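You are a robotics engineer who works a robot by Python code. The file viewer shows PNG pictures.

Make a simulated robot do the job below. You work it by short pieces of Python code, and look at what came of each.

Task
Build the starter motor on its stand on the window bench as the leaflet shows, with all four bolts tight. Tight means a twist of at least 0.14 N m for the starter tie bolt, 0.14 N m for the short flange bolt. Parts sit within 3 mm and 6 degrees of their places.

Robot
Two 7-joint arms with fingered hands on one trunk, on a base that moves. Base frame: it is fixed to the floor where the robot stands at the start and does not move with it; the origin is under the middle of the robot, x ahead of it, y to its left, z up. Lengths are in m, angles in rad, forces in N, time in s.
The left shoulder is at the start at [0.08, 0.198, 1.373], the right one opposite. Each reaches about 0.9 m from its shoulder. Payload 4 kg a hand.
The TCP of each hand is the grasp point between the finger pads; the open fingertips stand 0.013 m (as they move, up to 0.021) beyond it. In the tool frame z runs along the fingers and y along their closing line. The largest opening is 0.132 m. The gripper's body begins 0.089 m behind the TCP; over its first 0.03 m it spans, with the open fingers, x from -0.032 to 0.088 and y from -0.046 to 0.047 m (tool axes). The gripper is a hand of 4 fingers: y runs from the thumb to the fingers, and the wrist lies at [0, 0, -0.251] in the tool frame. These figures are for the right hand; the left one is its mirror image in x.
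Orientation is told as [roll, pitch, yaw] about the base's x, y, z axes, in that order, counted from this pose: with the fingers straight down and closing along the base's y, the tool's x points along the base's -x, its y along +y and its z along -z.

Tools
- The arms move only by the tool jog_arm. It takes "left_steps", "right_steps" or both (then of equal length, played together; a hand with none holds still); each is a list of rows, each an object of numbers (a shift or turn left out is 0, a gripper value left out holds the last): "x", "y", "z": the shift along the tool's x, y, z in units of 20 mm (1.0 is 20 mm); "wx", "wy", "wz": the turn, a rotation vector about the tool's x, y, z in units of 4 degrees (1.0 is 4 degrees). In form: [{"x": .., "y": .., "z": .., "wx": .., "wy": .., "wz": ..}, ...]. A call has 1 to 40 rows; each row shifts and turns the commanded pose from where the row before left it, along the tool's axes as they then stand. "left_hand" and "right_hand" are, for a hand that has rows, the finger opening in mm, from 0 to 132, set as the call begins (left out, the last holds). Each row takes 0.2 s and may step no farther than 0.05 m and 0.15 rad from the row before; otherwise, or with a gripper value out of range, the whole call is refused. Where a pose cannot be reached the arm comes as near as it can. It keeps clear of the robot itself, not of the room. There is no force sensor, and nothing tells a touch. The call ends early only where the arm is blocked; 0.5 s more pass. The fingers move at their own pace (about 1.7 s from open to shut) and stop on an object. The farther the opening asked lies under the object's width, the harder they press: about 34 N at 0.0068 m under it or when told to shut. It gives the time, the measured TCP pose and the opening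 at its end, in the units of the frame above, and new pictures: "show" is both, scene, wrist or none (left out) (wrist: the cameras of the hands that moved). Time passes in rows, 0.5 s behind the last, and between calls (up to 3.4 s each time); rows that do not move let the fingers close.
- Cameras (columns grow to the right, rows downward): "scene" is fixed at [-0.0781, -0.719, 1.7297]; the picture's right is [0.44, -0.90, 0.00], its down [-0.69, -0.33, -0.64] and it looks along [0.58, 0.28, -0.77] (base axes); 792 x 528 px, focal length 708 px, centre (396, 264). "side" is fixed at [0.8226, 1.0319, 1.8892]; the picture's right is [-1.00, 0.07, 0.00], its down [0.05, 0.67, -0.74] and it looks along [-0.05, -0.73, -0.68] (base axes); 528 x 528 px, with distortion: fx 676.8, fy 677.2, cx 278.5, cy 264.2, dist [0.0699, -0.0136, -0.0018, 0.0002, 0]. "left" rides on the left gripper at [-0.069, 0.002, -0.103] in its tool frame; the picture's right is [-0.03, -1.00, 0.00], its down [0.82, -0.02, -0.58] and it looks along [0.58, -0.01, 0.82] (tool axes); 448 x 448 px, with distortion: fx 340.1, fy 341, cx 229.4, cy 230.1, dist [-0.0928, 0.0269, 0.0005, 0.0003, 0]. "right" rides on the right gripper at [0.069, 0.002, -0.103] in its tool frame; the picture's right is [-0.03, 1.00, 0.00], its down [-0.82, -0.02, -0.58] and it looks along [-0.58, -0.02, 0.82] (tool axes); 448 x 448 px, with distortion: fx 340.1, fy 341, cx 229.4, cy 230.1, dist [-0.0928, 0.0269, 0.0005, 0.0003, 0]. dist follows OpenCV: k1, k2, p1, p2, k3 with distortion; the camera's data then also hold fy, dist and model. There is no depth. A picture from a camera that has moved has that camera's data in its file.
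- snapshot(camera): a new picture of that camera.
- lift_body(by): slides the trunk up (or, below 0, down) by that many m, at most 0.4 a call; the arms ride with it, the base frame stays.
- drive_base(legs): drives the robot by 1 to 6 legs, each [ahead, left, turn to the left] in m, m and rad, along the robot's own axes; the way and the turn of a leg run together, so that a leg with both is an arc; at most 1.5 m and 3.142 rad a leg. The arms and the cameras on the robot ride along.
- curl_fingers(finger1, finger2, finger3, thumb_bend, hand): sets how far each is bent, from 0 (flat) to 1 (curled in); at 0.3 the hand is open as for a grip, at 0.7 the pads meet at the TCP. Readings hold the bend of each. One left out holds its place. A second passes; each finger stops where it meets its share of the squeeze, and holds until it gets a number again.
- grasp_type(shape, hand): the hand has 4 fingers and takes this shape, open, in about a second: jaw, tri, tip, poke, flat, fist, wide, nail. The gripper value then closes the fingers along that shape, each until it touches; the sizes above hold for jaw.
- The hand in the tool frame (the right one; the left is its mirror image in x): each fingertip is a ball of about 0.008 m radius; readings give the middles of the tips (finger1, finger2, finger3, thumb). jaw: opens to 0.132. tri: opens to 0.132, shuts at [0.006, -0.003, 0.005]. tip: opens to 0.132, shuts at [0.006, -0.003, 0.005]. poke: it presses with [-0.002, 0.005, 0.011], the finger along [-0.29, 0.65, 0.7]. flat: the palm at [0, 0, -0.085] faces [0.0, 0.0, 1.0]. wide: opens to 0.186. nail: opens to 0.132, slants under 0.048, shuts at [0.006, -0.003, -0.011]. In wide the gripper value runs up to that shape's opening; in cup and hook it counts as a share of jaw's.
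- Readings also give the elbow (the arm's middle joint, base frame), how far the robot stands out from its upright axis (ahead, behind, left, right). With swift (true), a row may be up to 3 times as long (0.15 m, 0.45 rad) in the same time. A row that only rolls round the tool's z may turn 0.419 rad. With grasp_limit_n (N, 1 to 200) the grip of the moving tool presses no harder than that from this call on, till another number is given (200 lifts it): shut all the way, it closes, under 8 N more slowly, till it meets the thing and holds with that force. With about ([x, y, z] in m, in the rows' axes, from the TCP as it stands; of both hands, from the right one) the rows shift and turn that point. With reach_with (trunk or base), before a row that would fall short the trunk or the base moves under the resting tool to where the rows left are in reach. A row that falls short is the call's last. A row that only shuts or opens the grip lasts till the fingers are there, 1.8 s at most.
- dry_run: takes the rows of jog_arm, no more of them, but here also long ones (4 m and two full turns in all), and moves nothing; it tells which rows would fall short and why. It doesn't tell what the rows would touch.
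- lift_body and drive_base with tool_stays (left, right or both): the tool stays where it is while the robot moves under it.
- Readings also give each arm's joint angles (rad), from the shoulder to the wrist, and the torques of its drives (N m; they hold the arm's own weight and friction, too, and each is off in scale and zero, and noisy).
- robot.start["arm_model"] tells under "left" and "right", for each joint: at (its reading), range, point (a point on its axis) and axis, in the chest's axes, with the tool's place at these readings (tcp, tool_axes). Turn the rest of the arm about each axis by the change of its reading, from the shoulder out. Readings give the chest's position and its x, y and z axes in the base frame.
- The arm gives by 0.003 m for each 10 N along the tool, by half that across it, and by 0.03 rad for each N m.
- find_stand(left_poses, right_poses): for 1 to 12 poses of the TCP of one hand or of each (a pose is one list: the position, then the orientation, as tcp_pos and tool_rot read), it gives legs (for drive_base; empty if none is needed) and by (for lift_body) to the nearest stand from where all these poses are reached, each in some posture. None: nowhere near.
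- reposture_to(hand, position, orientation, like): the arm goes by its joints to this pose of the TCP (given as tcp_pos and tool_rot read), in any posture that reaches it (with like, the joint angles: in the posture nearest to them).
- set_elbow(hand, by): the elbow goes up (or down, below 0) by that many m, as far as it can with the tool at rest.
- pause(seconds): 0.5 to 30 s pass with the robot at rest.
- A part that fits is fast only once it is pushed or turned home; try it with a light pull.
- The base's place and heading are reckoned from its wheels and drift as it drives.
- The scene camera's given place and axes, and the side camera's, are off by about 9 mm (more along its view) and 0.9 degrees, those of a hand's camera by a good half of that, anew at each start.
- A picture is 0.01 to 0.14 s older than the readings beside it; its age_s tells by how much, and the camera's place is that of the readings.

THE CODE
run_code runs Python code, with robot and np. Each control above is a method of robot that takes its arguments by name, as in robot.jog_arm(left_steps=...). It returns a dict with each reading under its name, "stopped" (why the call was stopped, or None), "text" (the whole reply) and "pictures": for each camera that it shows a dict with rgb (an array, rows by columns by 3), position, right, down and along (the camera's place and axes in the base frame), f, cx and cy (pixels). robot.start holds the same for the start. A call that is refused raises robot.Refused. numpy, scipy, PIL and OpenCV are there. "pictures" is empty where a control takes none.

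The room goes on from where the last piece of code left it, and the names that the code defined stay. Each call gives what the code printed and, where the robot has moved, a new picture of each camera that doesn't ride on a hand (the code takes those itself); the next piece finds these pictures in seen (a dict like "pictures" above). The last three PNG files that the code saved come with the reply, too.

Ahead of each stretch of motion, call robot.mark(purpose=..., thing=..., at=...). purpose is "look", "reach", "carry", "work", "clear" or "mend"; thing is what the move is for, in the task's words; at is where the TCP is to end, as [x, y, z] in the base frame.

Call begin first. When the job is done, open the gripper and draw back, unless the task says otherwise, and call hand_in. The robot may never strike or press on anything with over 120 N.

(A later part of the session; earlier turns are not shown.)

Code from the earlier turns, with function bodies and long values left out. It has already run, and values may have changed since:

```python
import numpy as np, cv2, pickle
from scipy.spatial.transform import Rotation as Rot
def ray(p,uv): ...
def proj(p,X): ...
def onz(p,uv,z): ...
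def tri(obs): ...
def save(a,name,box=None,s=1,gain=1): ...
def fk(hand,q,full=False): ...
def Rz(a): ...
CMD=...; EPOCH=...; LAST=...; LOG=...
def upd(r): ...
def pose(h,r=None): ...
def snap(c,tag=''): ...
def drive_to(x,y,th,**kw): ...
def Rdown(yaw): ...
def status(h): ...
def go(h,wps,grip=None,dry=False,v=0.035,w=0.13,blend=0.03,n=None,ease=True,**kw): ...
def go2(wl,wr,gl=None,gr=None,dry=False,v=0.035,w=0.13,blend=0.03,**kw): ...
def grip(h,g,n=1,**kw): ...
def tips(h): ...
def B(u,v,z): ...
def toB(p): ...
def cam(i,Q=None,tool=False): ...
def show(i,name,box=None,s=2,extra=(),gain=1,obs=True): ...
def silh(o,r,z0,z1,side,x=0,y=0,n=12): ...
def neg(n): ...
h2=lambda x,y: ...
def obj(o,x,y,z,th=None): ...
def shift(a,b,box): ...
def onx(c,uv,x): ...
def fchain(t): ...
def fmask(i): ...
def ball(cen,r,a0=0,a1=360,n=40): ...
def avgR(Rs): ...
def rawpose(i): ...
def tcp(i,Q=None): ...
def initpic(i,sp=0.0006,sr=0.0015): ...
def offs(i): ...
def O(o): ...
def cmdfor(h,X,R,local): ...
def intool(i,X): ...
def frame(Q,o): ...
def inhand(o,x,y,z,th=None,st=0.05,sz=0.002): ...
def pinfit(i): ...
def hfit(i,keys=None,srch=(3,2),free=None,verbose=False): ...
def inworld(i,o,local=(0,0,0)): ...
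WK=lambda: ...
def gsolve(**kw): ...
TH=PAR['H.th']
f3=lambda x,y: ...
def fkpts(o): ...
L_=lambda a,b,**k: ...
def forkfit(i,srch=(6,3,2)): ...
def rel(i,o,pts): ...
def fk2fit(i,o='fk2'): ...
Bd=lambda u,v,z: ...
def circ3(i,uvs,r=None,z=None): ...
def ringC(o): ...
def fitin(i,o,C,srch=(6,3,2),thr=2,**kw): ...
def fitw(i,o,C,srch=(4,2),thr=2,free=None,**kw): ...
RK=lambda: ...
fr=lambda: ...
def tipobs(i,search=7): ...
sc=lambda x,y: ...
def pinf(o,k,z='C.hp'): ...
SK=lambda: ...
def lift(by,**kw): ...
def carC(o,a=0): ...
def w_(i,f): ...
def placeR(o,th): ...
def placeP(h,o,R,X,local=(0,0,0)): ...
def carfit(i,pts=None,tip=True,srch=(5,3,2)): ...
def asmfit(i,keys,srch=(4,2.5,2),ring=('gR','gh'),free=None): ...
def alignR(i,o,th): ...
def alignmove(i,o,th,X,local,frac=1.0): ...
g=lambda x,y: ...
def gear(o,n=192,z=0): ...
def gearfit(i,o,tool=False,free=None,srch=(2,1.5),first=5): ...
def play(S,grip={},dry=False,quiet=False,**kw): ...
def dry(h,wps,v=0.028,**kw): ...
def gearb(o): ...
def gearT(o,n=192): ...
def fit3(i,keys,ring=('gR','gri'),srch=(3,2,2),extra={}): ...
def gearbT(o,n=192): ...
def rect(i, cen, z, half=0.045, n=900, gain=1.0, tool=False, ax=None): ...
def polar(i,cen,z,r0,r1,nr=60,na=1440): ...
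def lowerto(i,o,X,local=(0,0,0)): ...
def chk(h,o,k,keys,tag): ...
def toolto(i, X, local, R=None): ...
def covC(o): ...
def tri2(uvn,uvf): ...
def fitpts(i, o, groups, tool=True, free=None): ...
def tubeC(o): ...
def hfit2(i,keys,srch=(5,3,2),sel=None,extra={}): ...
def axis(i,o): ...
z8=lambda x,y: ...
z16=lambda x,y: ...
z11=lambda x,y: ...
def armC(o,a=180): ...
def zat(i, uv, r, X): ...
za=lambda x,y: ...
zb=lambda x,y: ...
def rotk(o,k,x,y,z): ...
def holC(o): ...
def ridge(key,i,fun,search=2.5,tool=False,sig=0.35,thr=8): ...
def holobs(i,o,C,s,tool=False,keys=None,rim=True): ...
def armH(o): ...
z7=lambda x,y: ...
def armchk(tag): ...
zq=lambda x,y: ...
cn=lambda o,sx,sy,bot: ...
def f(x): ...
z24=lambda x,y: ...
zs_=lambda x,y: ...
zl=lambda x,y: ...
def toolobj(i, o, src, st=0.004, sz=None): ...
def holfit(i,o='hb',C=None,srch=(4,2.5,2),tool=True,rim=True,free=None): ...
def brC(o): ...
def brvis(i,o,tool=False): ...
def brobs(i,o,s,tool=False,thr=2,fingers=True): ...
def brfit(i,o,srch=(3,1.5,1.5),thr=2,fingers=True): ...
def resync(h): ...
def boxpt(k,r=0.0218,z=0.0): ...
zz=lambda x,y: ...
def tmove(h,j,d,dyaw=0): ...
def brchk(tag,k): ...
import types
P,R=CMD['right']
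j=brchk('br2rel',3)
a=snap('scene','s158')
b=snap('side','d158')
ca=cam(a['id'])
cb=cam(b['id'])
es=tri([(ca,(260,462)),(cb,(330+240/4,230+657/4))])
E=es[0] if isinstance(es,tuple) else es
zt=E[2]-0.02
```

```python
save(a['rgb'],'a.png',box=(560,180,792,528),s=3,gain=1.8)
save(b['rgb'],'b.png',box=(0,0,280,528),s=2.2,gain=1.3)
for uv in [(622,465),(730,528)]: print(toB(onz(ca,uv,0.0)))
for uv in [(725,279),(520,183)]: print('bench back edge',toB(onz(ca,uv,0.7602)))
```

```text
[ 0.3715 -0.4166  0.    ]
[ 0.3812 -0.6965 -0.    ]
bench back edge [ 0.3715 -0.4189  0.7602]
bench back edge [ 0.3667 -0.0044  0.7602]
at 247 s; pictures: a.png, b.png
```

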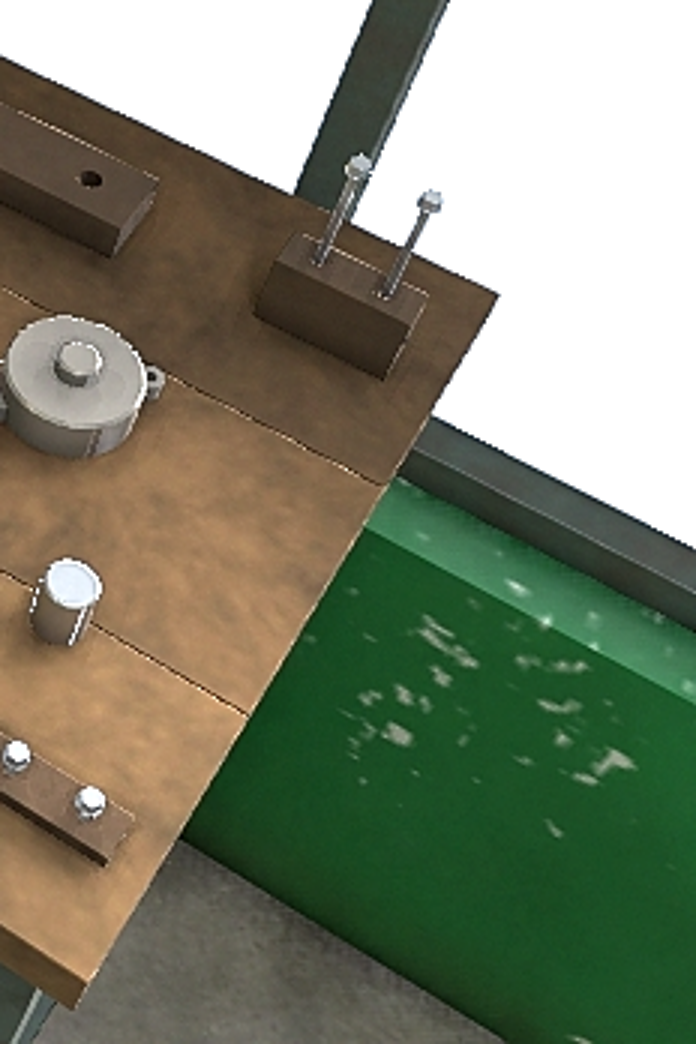

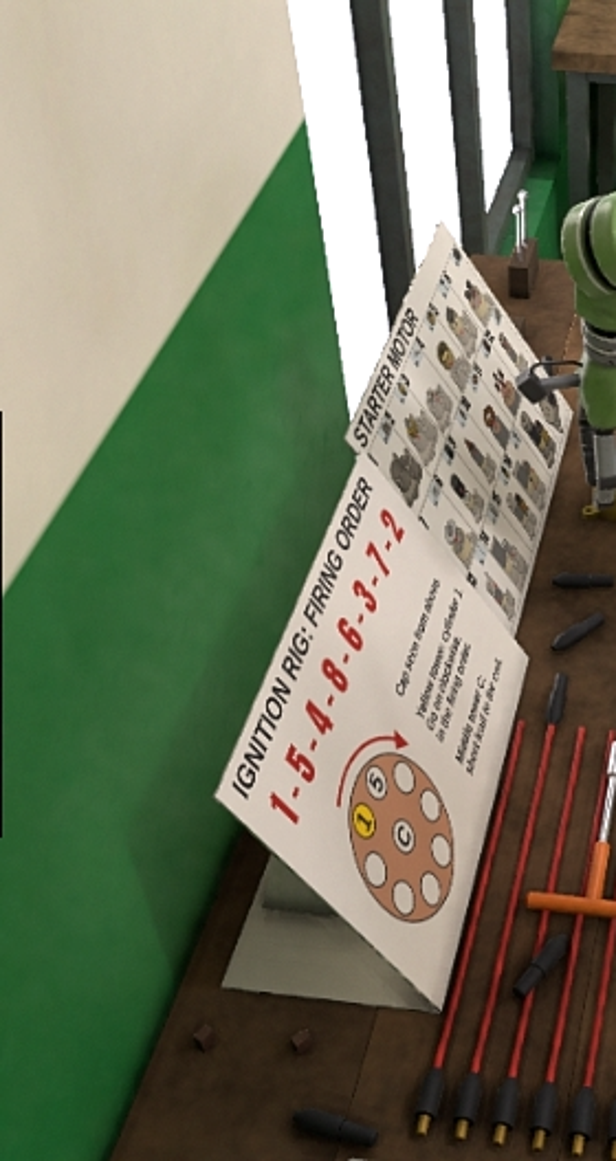

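```python
import cv2
from scipy.ndimage import gaussian_filter
from scipy.optimize import minimize
def rendbox(c,P,th,box,dims=(0.0068,0.0043,0.018),S=8,sig=0.65):
    a_,b_,h_=dims
    Rm=Rz(th); V=np.array([[sx*a_,sy*b_,z] for z in (0,h_) for sx,sy in ((1,1),(-1,1),(-1,-1),(1,-1))])@Rm.T+P
    uv=np.array(proj(c,V)); x0,y0,x1,y1=box
    faces=[(4,5,6,7),(0,1,5,4),(1,2,6,5),(2,3,7,6),(3,0,4,7)]
    out=[]
    cen=V.mean(0)
    for F in faces:
        fc=V[list(F)].mean(0); nrm=fc-cen
        if nrm@(np.array(c['position'])-fc)<=0: continue
        im=np.zeros(((y1-y0)*S,(x1-x0)*S),np.uint8)
        pts=((uv[list(F)]-[x0,y0]+0.5)*S-0.5)
        cv2.fillConvexPoly(im,np.round(pts*16).astype(np.int32),255,lineType=cv2.LINE_AA,shift=4)
        im=gaussian_filter(im.astype(float)/255,sig*S*0.8)
        out.append(im.reshape(y1-y0,S,x1-x0,S).mean((1,3)))
    return out
def boxcost(c,img,P,th,box,dims=(0.0068,0.0043,0.018)):
    M=rendbox(c,P,th,box,dims); x0,y0,x1,y1=box; I=img[y0:y1,x0:x1].astype(float)
    yy_,xx_=np.mgrid[0:y1-y0,0:x1-x0]; bg=1-sum(M)
    sh=gaussian_filter(sum(M),2.5)*bg
    A=np.stack([m.ravel() for m in M]+[bg.ravel(),(bg*xx_).ravel(),(bg*yy_).ravel(),sh.ravel()],1)
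    Y=np.stack([I[...,0]-I[...,1],I[...,2]-I[...,1],I.mean(2)*0.7],-1).reshape(-1,3)
    co=np.linalg.lstsq(A,Y,rcond=None)[0]; return ((A@co-Y)**2).mean()
for nm,uv in dict(b4=(93,472),b3=(137,473)).items():
    P0=onz(cb,uv,0.769); P0[2]=0.7602; box=(uv[0]-10,uv[1]-11,uv[0]+11,uv[1]+11); res=[]
    for d in range(0,180,15):
        r_=minimize(lambda x:boxcost(cb,b['rgb'],P0+[x[0]/1000,x[1]/1000,0],TH+np.radians(d),box),[0,0],method='Nelder-Mead',options=dict(initial_simplex=[[0,0],[1.5,0],[0,1.5]],xatol=0.1,fatol=0.005,maxfev=40))
        res.append((d,round(r_.fun,2)))
    print(nm,res)
```

```text
b4 [(0, np.float64(2.21)), (15, np.float64(2.44)), (30, np.float64(2.53)), (45, np.float64(1.67)), (60, np.float64(1.3)), (75, np.float64(1.4)), (90, np.float64(1.84)), (105, np.float64(2.34)), (120, np.float64(2.88)), (135, np.float64(2.27)), (150, np.float64(1.87)), (165, np.float64(1.93))]
b3 [(0, np.float64(2.33)), (15, np.float64(2.29)), (30, np.float64(1.62)), (45, np.float64(1.38)), (60, np.float64(1.46)), (75, np.float64(1.75)), (90, np.float64(2.09)), (105, np.float64(2.43)), (120, np.float64(2.42)), (135, np.float64(2.14)), (150, np.float64(2.16)), (165, np.float64(2.26))]
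at 247 s; pictures: none, as the robot has not moved
```

```python
from PIL import Image, ImageDraw
def boxedges(lo,hi):
    V=np.array([[x,y,z] for x in (lo[0],hi[0]) for y in (lo[1],hi[1]) for z in (lo[2],hi[2])]); E=[(i,k) for i in range(8) for k in range(i+1,8) if bin(i^k).count('1')==1]
    return [V[[i,k]] for i,k in E]
def overlay(pic,c,polys,name,box,s,gain=1.3):
    im=np.clip(pic['rgb'][box[1]:box[3],box[0]:box[2]]*float(gain),0,255).astype(np.uint8)
    im=Image.fromarray(im).resize((int(im.shape[1]*s),int(im.shape[0]*s)),Image.BICUBIC); d=ImageDraw.Draw(im)
    for Pw,col in polys:
        uv=(np.array(proj(c,Pw))-[box[0],box[1]]+0.5)*s; d.line([tuple(x) for x in uv],fill=col,width=1)
    im.save(name)
def handpolys(h,p,R):
    sg=1 if h=='right' else -1; L=[]
    for e in boxedges((-0.032,-0.046,-0.138),(0.032,0.046,-0.089)): L.append((e@R.T+p,(255,0,0)))
    for e in boxedges((sg*0.05,-0.02,-0.125),(sg*0.09,0.02,-0.089)): L.append((e@R.T+p,(0,0,255)))
    t=np.linspace(0,2*np.pi,30)
    for z in (-0.17,-0.21,-0.251): L.append((np.stack([0.045*np.cos(t),0.045*np.sin(t),z+0*t],1)@R.T+p,(255,0,255)))
    return L
overlay(a,ca,handpolys('right',*pose('right')),'a.png',(370,0,540,230),4.5)
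overlay(b,cb,handpolys('left',*pose('left')),'b.png',(220,60,360,250),5.5)
```

```text
at 247 s; pictures: a.png, b.png
```

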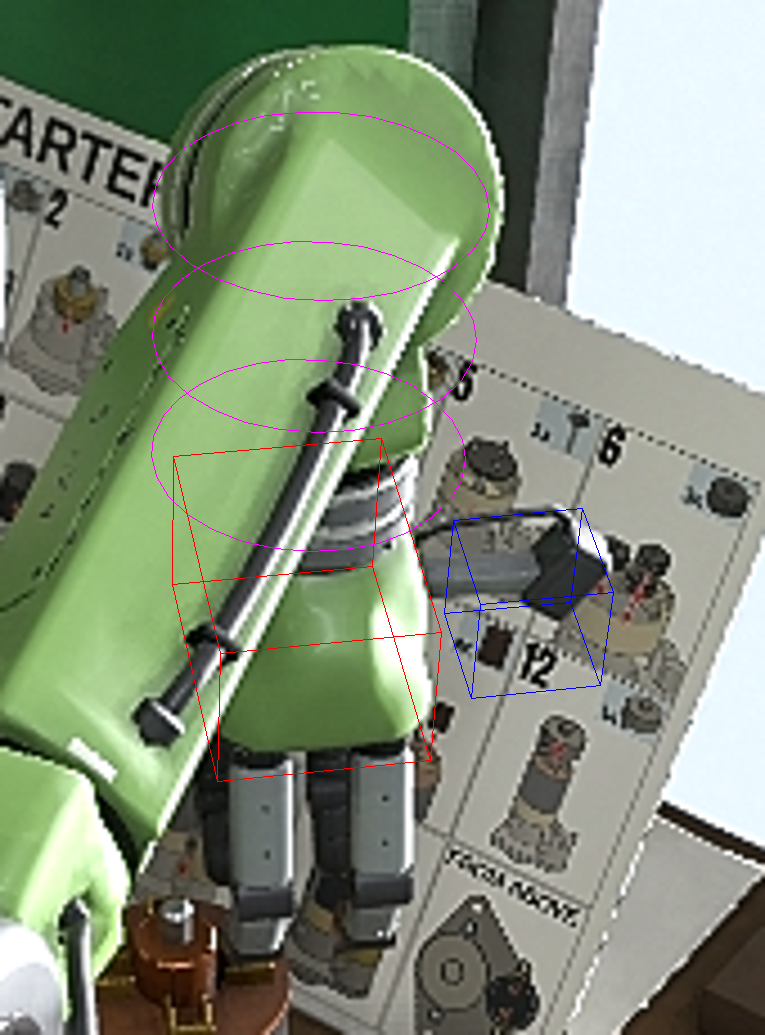

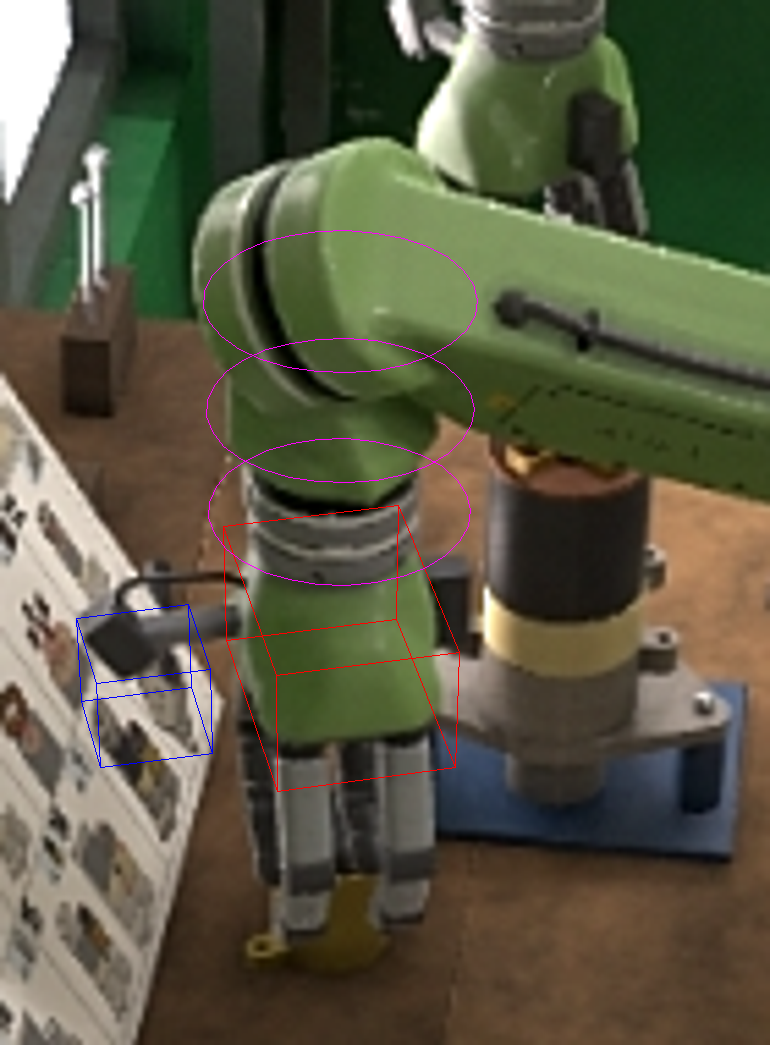

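```python
S0=robot.start['pictures']
print(S0.keys())
def bpoly(c): 
    L=[]
    for v in (0.8,1.0,1.2,1.4): L.append((np.array([B(-0.14,v,0.76),B(0.38,v,0.76)]),(255,255,0)))
    return L
overlay(S0['scene'],ca,bpoly(ca),'a.png',(0,0,420,260),2.4,gain=1.3)
save(S0['left']['rgb'],'b.png',s=2)
print(toB(np.array(S0['left']['position'])),S0['left']['along'])
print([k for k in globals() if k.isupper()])
```

```text
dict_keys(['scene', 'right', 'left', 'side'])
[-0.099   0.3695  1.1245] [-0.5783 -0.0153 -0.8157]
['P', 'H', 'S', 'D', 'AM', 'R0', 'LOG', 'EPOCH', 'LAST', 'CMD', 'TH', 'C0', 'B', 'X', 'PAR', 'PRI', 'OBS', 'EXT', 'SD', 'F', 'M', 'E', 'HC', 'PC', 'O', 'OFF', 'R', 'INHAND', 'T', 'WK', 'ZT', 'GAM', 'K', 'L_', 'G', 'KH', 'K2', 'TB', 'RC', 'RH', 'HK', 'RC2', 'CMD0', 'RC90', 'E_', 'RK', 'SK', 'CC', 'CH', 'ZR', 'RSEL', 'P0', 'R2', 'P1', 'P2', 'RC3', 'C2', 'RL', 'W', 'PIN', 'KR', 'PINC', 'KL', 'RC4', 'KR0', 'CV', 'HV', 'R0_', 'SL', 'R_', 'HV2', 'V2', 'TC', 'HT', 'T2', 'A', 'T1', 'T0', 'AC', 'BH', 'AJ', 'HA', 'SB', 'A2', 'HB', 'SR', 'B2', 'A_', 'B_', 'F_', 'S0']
at 247 s; pictures: a.png, b.png
```

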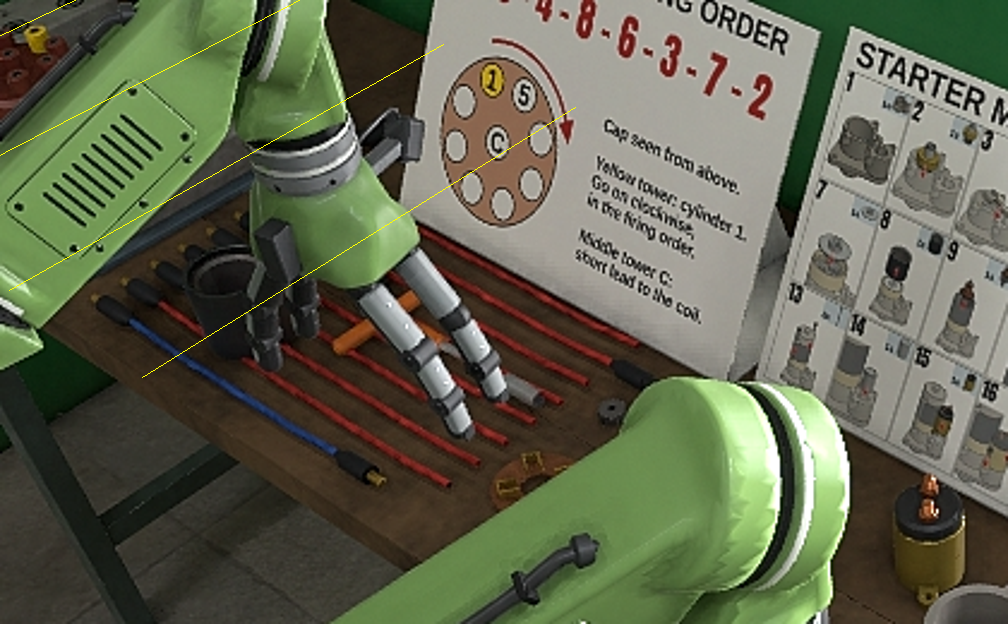

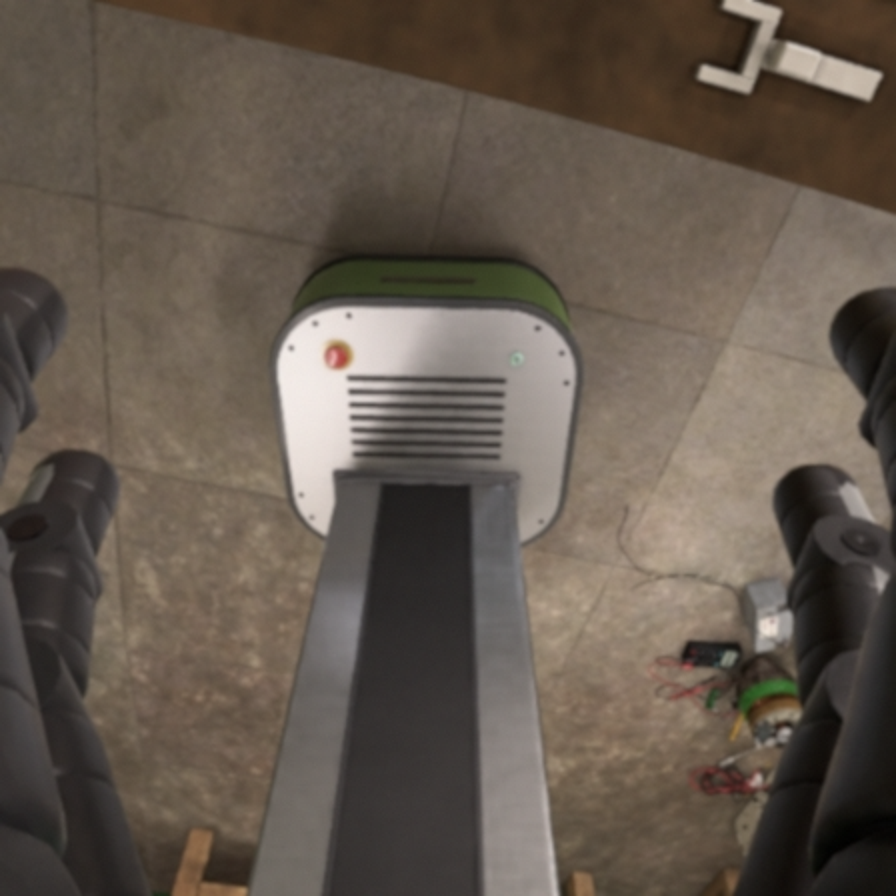

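```python
def onu(c,uv,u):
    p=np.array(c['position']); d=ray(c,uv); d=np.array(d[1] if isinstance(d,tuple) else d); p_=toB(p); q_=toB(p+d); t=(u-p_[0])/(q_[0]-p_[0]); return p_+t*(q_-p_)
for uv in [(10/2.4,375/2.4),(130/2.4,620/2.4),(100/2.4,530/2.4)]: print('leg',onu(ca,uv,-0.115))
for u in (-0.05,0,0.05,0.1): print('yellow tower',onu(ca,(38/2.4,32/2.4),u))
for uv in [(105/2.4,270/2.4),(240/2.4,195/2.4)]: print('plate',toB(onz(ca,uv,0.76)))
print(type(LOG),len(LOG)); print([(i,p.get('cam'),p.get('tag')) for i,p in enumerate(LOG) if p.get('cam') in('scene',)][:40], list(LOG[5].keys()))
```

```text
leg [-0.115   1.2068  0.5321]
leg [-0.115   1.2712  0.0866]
leg [-0.115   1.1967  0.2996]
yellow tower [-0.05    0.9164  1.0025]
yellow tower [0.     1.0399 0.9364]
yellow tower [0.05   1.1634 0.8704]
yellow tower [0.1    1.2869 0.8043]
plate [-0.0702  0.9532  0.76  ]
plate [0.0782 0.9492 0.76  ]
<class 'list'> 160
[(0, 'scene', 'start'), (4, 'scene', 'afterdrive'), (8, 'scene', 'settled'), (46, 'scene', 'ring on'), (48, 'scene', 'both clear'), (53, 'scene', ''), (58, 'scene', ''), (61, 'scene', ''), (72, 'scene', ''), (78, 'scene', ''), (125, 'scene', ''), (133, 'scene', ''), (158, 'scene', 's158')] ['position', 'right', 'down', 'along', 'f', 'cx', 'cy', 'fy', 'dist', 'model', 'age_s', 'rgb', 'cam', 'tag', 'epoch', 'id', 'read']
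at 247 s; pictures: none, as the robot has not moved
```

```python
ims=[]
for i in (4,8,46,48,53,58,61,72,78,125,133,158):
    ims.append(np.clip(LOG[i]['rgb'][0:200,0:240]*1.4,0,255).astype(np.uint8))
M_=np.vstack([np.hstack(ims[k*4:k*4+4]) for k in range(3)])
save(M_,'a.png',s=1.4)
# any hand picture that looks toward the rig?
Xr=B(0.05,1.1,0.85)
for p in LOG:
    if p['cam'] in('left','right'):
        d=Xr-np.array(p['position'])
        if d@np.array(p['along'])>0.2*np.linalg.norm(d):
            uv=np.array(proj(p,Xr)).ravel()
            ang=np.degrees(np.arccos(d@np.array(p['along'])/np.linalg.norm(d)))
            if ang<50: print(p['id'],p['cam'],uv,ang)
```

```text
45 right [244.0514 556.7433] 45.765076750242166
47 right [319.9509 565.3848] 47.62978960547681
54 right [136.3688 534.5906] 44.95356259057868
55 right [136.3688 534.5906] 44.95356259057868
56 right [114.4061 568.6408] 48.54311456264149
57 right [114.4061 568.6408] 48.54311456264149
60 right [106.8061 576.0784] 49.33809647817639
62 right [115.3085 581.5399] 49.53156001253969
64 right [125.474  564.4154] 47.89693725311097
65 right [126.3146 566.6384] 48.063232904208036
67 right [194.5032 566.4733] 46.80899172563771
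132 right [387.6827 551.518 ] 48.587162602615315
at 247 s; pictures: a.png
```

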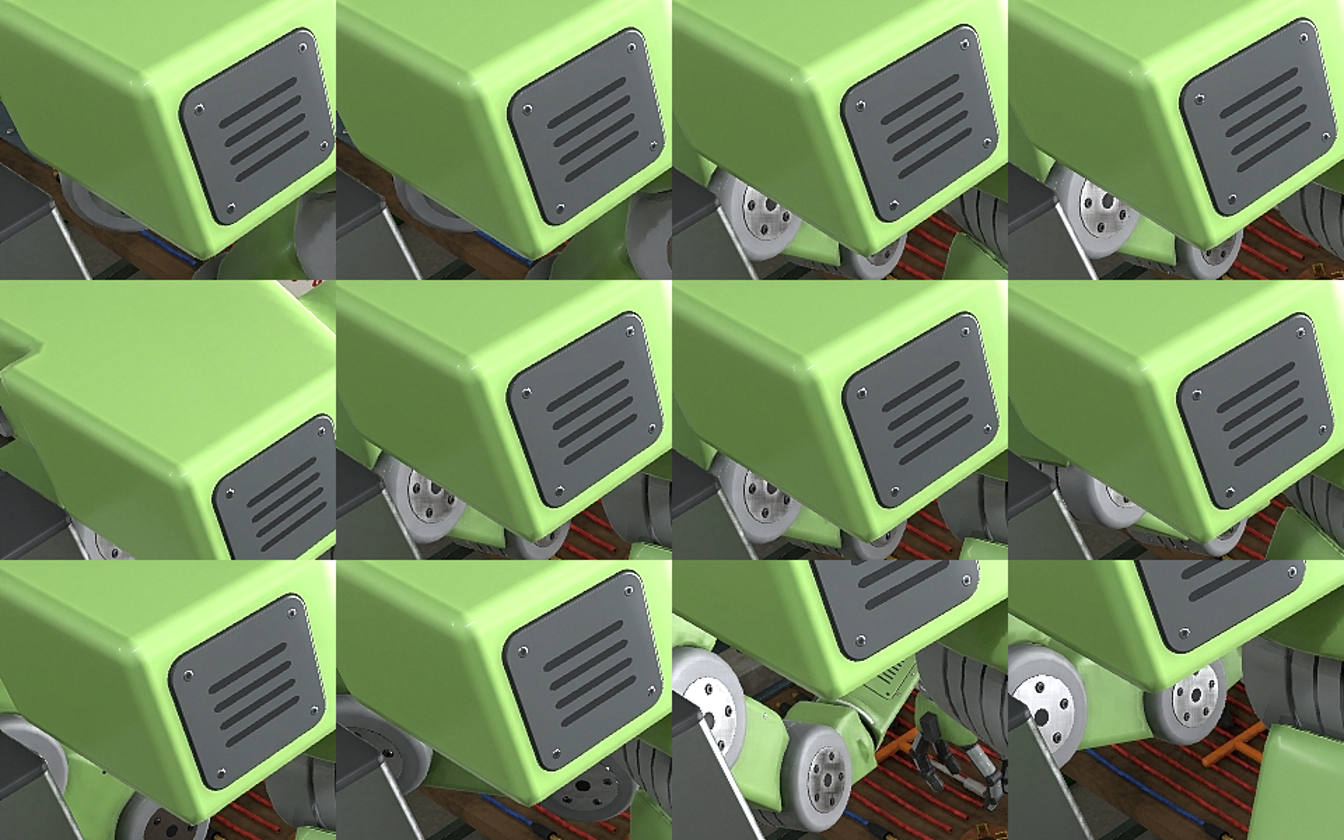

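```python
print(LAST['left_fingertips'],LAST['chest axes'],LAST['left_elbow'],LAST['right_elbow'])
import copy
ODO=dict(a=0.0,t=np.zeros(3))
def odoP(p): return Rz(ODO['a'])@np.array(p,float)+ODO['t']
def xform(r):
    if not isinstance(r,dict) or (ODO['a']==0 and not ODO['t'].any()): return r
    Rm=Rz(ODO['a'])
    for h in ('left','right'):
        if h+'_tcp_pos' in r: r[h+'_tcp_pos']=list(odoP(r[h+'_tcp_pos']))
        if h+'_elbow' in r: r[h+'_elbow']=list(odoP(r[h+'_elbow']))
        if h+'_tool_rot' in r: q=list(r[h+'_tool_rot']); q[2]+=ODO['a']; r[h+'_tool_rot']=q
    if 'chest position' in r: r['chest position']=list(odoP(r['chest position']))
    if 'chest axes' in r: r['chest axes']=[list(Rm@np.array(x)) for x in np.array(r['chest axes']).reshape(3,3)]
    if 'robot x, y, heading' in r:
        x,y,t_=r['robot x, y, heading']; p=odoP([x,y,0]); r['robot x, y, heading']=[p[0],p[1],t_+ODO['a']]
    for c,p in (r.get('pictures') or {}).items():
        if c in ('left','right'):
            p['position']=odoP(p['position'])
            for k in ('right','down','along'): p[k]=Rm@np.array(p[k])
    return r
print(type(robot))
import dis
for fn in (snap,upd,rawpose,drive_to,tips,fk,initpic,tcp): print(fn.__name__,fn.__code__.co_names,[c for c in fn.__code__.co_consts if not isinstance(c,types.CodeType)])
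TESTPERSIST=id(robot)
```

```text
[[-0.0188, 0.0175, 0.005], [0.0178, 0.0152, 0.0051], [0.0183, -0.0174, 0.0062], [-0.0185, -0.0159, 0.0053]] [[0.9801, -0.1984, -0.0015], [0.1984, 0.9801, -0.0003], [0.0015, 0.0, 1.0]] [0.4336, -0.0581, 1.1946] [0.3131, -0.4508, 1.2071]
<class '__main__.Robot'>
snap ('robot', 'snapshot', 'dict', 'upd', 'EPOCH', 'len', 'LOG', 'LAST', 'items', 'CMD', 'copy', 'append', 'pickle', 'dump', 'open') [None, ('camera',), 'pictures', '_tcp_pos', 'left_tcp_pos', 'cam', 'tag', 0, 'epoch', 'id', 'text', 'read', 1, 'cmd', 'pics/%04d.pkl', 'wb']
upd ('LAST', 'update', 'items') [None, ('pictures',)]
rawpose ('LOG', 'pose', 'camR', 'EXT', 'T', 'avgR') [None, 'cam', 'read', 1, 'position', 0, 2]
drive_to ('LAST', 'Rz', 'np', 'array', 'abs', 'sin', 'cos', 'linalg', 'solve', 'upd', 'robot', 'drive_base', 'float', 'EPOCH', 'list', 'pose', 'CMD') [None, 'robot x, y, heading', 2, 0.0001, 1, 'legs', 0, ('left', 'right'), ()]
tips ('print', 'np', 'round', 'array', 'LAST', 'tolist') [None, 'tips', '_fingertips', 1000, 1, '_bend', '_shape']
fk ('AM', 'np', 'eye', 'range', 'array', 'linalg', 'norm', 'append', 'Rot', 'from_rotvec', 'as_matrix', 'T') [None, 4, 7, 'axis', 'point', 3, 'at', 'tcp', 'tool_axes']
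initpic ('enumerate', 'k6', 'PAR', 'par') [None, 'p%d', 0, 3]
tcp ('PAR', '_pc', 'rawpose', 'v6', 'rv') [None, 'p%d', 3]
at 247 s; pictures: none, as the robot has not moved
```

```python
print(id(robot)==TESTPERSIST)
def Rroll(yaw,roll=0,pitch=0):
    # roll>0: wrist leans to the left of the yaw direction; pitch>0: wrist leans toward the yaw direction
    a_=np.array([np.cos(yaw),np.sin(yaw),0]); n_=np.array([-np.sin(yaw),np.cos(yaw),0])
    return Rot.from_rotvec(-a_*roll+n_*pitch).as_matrix()@Rdown(yaw)
dg=np.radians
du,dv=0.189,0.737
Bs=lambda u,v,z:B(u-du,v-dv,z)
RL4=Rroll(TH+dg(65),dg(12)); print(-RL4[:,2], Rz(-TH)@(-RL4[:,2]))
print('left');dry('left',[(Bs(0.27,0.90,1.04),Rdown(TH+dg(65))),(Bs(0.31,0.89,0.86),RL4),(Bs(0.337,0.83,0.778),RL4)])
print('right');dry('right',[(Bs(0.21,0.715,1.04),Rdown(TH+dg(180))),(Bs(0.26,0.89,1.02),Rdown(TH+dg(230))),(Bs(0.27,0.89,0.86),Rdown(TH+dg(230))),(Bs(0.278,0.855,0.778),Rdown(TH+dg(230)))])
```

```text
True
[-0.1668  0.1241  0.9781] [-0.1884  0.0879  0.9781]
left
24 every row is in reach
right
29 every row is in reach
at 247 s; pictures: scene, side
```

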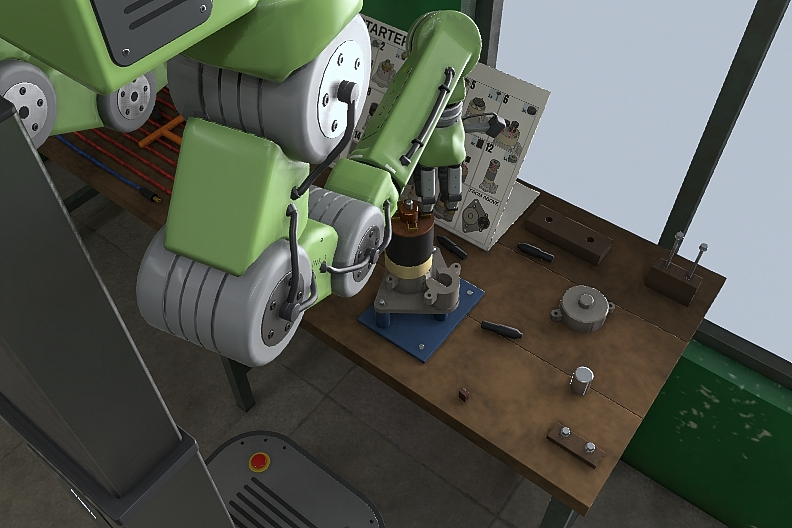

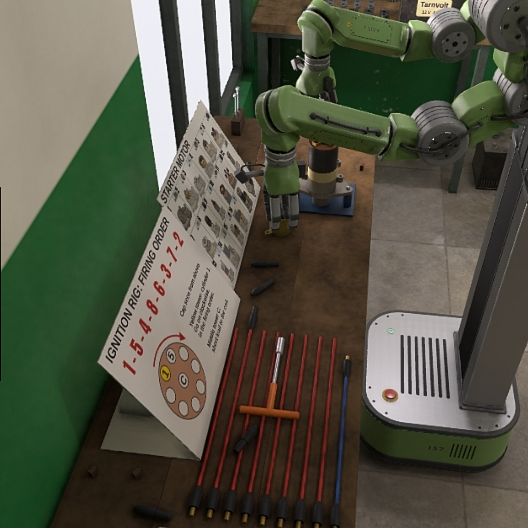

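```python
Pr,Rr=CMD['right']
PL=Bs(0.26,0.91,1.04); PR=np.array([Pr[0],Pr[1],1.04])
robot.mark(purpose='reach',thing='the two far brushes',at=[float(x) for x in B(0.26,0.91,1.04)])
r=go2([(PL,Rdown(TH+dg(65)))],[(np.array([Pr[0],Pr[1],1.025]),Rr),(PR,Rdown(TH+dg(170)))],v=0.035,w=0.13,blend=0.01)
print(r['stopped'])
def drive(legs):
    global EPOCH
    old={h:(pose(h)) for h in ('left','right')}; x0,y0,t0=LAST['robot x, y, heading']
    r=upd(robot.drive_base(legs=[[float(x) for x in l] for l in legs])); EPOCH+=1
    x1,y1,t1=LAST['robot x, y, heading']; Rm=Rz(t1-t0)
    for h in ('left','right'):
        CMD[h]=[Rm@(CMD[h][0]-[x0,y0,0])+[x1,y1,0],Rm@CMD[h][1]]
    print('stopped',r['stopped'],'base',toB(np.array([x1,y1,0])),'head-TH',t1-TH); status('left'); status('right'); return r
if not r['stopped']:
    r=drive([[-0.11,0.72,0]])
```

```text
left pos [ 0.705  -0.2594  1.0394] rpy [ 0.    -0.006  0.928] | meas-cmd mm [-0.3 -2.8 -0.6] mrad [ 4.8 -3.6 -3.4] w 0.018 t 248.8
right pos [ 0.6227 -0.4414  1.0411] rpy [-0.001  0.     2.765] | meas-cmd mm [-2.3 -0.2  1.1] mrad [ 0.9 -0.4  1. ] w 0.0173 t 248.8
None
Traceback (most recent call last):
  File "code176", line 15, in <module>
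    r=drive([[-0.11,0.72,0]])
  File "code176", line 9, in drive
    r=upd(robot.drive_base(legs=[[float(x) for x in l] for l in legs])); EPOCH+=1
                                                                         ^^^^^^^^
TypeError: 'int' object is not iterable
at 253 s; pictures: scene, side
```

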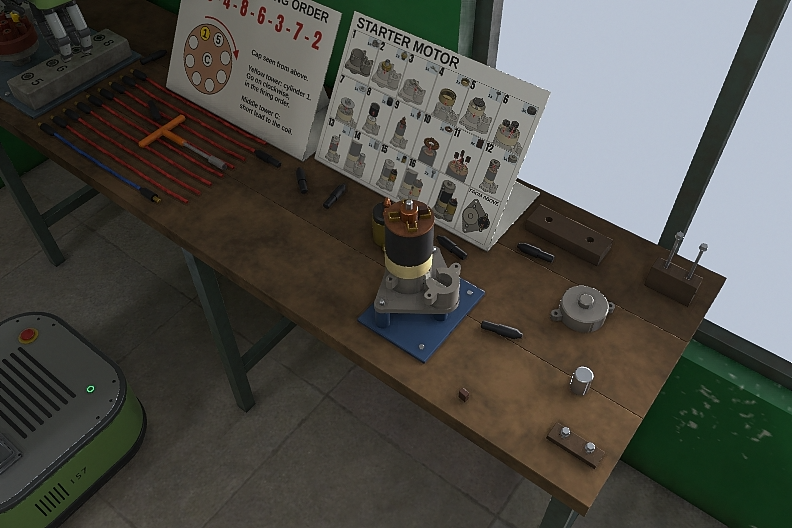

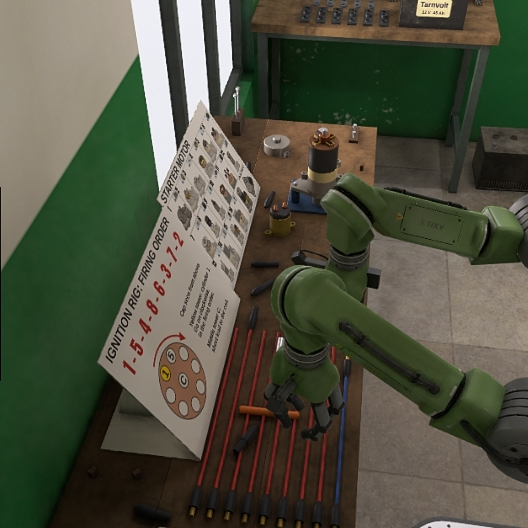

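```python
print(EPOCH); EPOCH[0]+=1
x0,y0,t0=0.239,-0.2428,-0.202
x1,y1,t1=LAST['robot x, y, heading']; Rm=Rz(t1-t0)
for h in ('left','right'): CMD[h]=[Rm@(CMD[h][0]-[x0,y0,0])+[x1,y1,0],Rm@CMD[h][1]]
print(toB(np.array([x1,y1,0])),t1-TH); status('left'); status('right')
def drive(legs):
    x0,y0,t0=LAST['robot x, y, heading']
    r=upd(robot.drive_base(legs=[[float(x) for x in l] for l in legs])); EPOCH[0]+=1
    x1,y1,t1=LAST['robot x, y, heading']; Rm=Rz(t1-t0)
    for h in ('left','right'):
        CMD[h]=[Rm@(CMD[h][0]-[x0,y0,0])+[x1,y1,0],Rm@CMD[h][1]]
    print('stopped',r['stopped'],'base',toB(np.array([x1,y1,0])),'head-TH',t1-TH); status('left'); status('right'); return r
a=snap('scene','free view'); ca=cam(a['id']); print(a['id'])
pl=snap('left','from drive'); pr=snap('right','from drive'); print(pl['id'],pr['id'])
save(a['rgb'],'a.png',box=(0,0,320,300),s=3.5,gain=1.6)
save(pl['rgb'],'b.png',s=2); save(pr['rgb'],'c.png',s=2)
for nm,uv in dict(leg1=(246,411),leg2=(58,265)).items(): print(nm,toB(onz(ca,uv,0)))
print('estop',toB(onz(ca,(28,335),0.259)))
```

```text
[1]
[-0.4985  0.8048  0.    ] -0.008963723364866366
left pos [0.7408 0.4514 1.0369] rpy [ 0.001 -0.008  0.916] | meas-cmd mm [-0.3 -7.1 -3.1] mrad [ 7.  -4.1 -5.4] w 0.018 t 253.2
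right pos [0.6565 0.2683 1.0367] rpy [-0.004 -0.001  2.75 ] | meas-cmd mm [-2.4 -6.5 -3.3] mrad [ 4.1 -0.6 -4. ] w 0.0173 t 253.2
160
161 162
leg1 [-0.1052  0.468   0.    ]
leg2 [-0.0991  1.3272  0.    ]
estop [-0.3607  0.9244  0.259 ]
at 253 s; pictures: a.png, b.png, c.png
```

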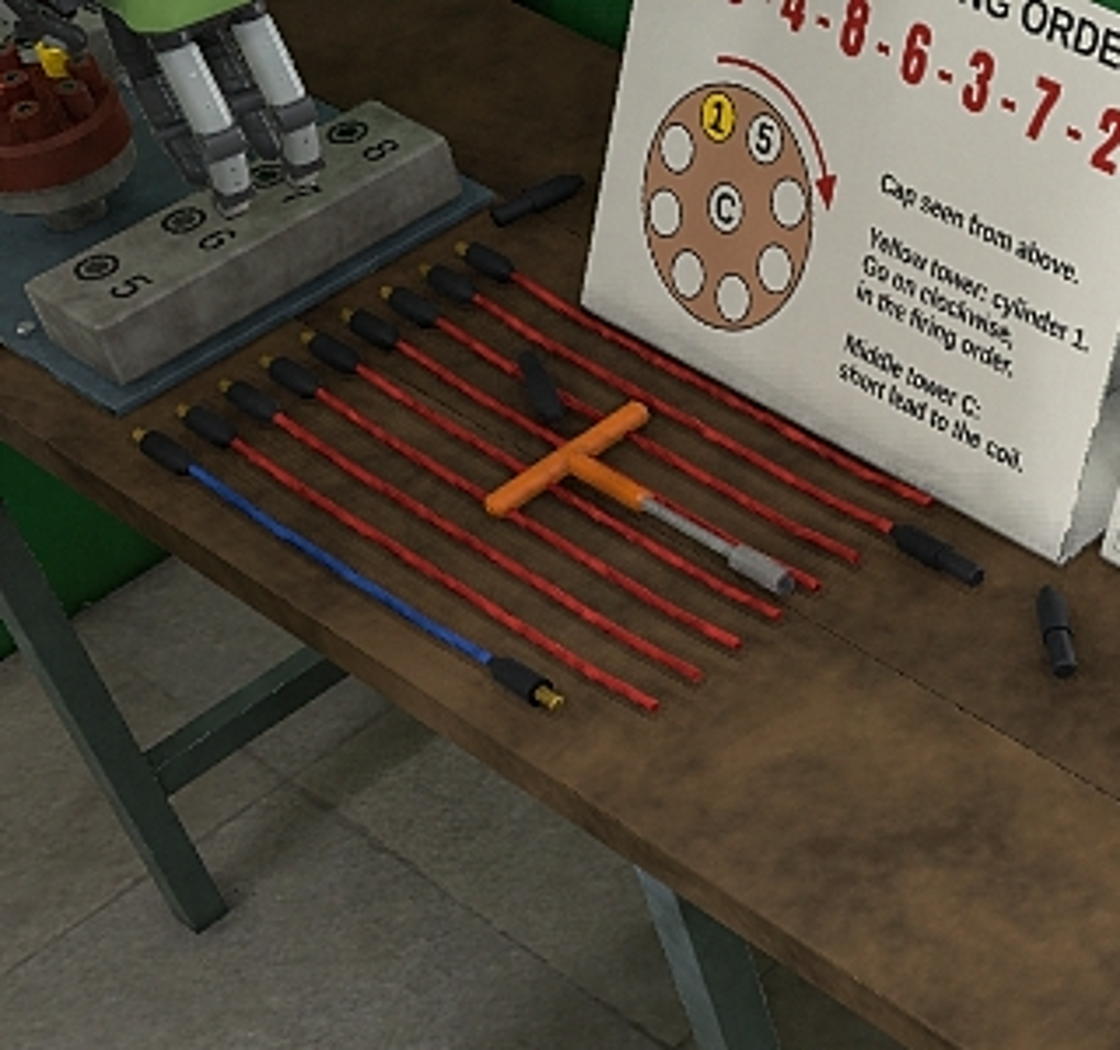

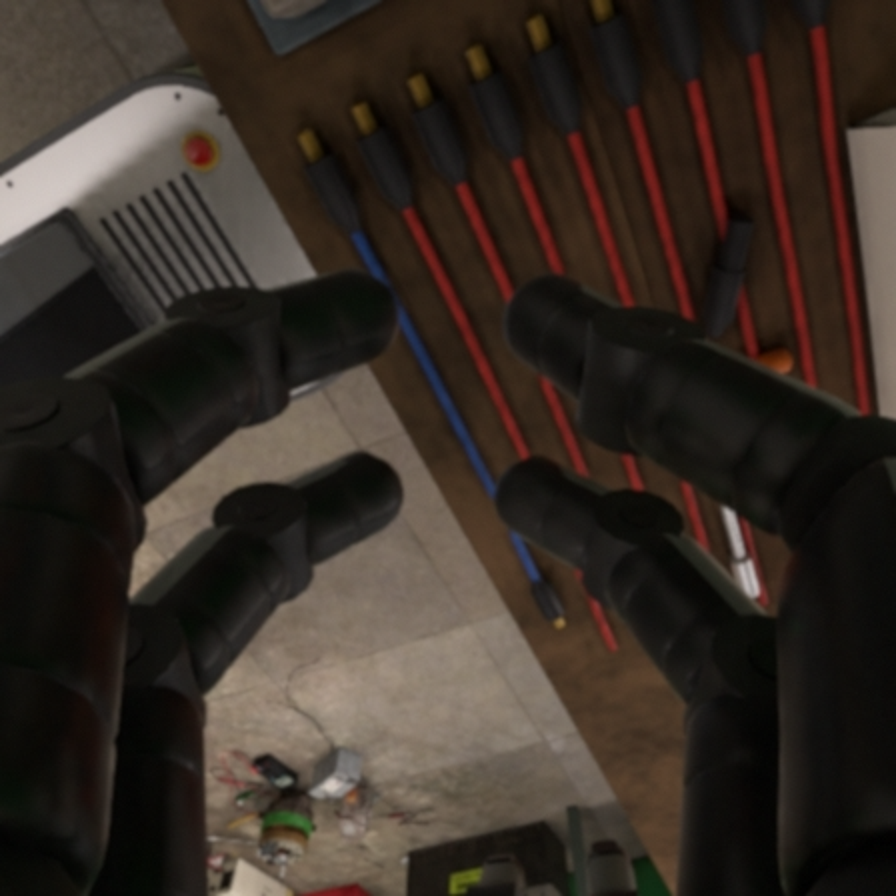

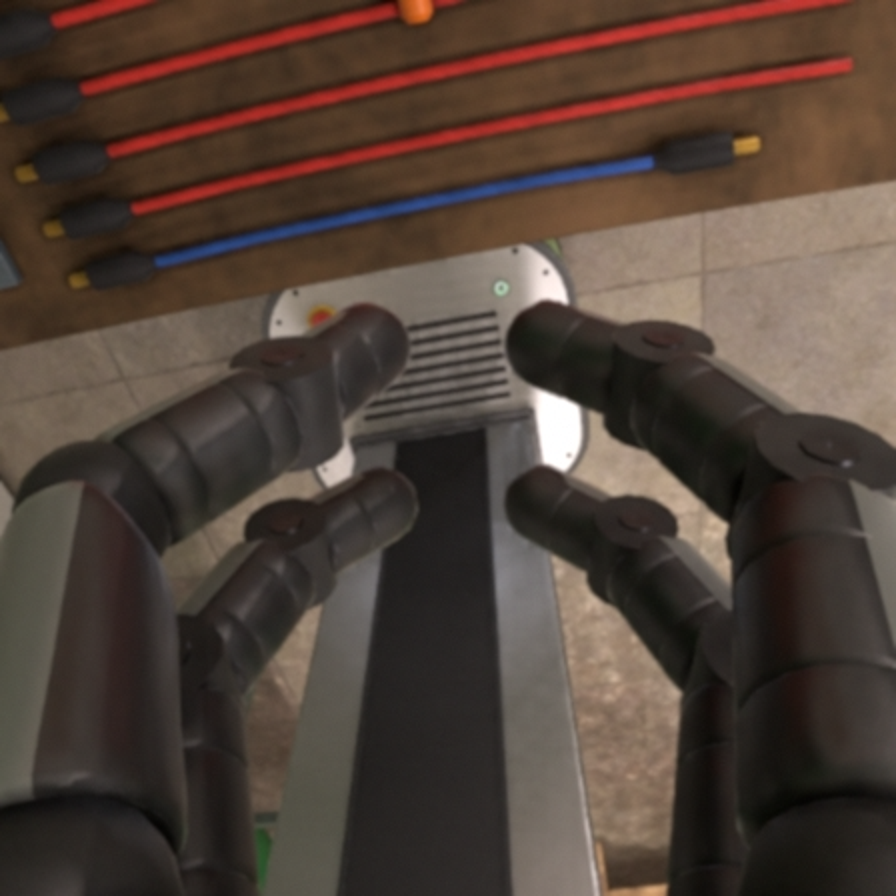

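```python
r=drive([[0.298,0.028,0]])
pl=snap('left','at F'); pr=snap('right','at F'); print(pl['id'],pr['id']); status('left'); status('right')
print(toB(pose('left')[0]),toB(pose('right')[0]))
save(pl['rgb'],'b.png',s=2.2,gain=1.6); save(pr['rgb'],'c.png',s=2,gain=1.3)
```

```text
stopped None base [-0.2028  0.8286  0.    ] head-TH -0.01396372336486637
left pos [1.0377 0.416  1.0374] rpy [-0.003 -0.007  0.915] | meas-cmd mm [ 2.3 -3.9 -2.6] mrad [ 3.7 -6.6 -1.4] w 0.018 t 255.7
right pos [0.9537 0.235  1.0392] rpy [-0.002  0.002  2.75 ] | meas-cmd mm [ 1.5 -1.6 -0.8] mrad [ 1.1 -2.6  1. ] w 0.0173 t 255.7
163 164
left pos [1.0377 0.416  1.0374] rpy [-0.003 -0.007  0.915] | meas-cmd mm [ 2.3 -3.9 -2.6] mrad [ 3.7 -6.6 -1.4] w 0.018 t 255.7
right pos [0.9537 0.235  1.0392] rpy [-0.002  0.002  2.75 ] | meas-cmd mm [ 1.5 -1.6 -0.8] mrad [ 1.1 -2.6  1. ] w 0.0173 t 255.7
[0.2609 0.8988 1.0374] [0.2151 0.7046 1.0392]
at 256 s; pictures: scene, side, b.png, c.png
```

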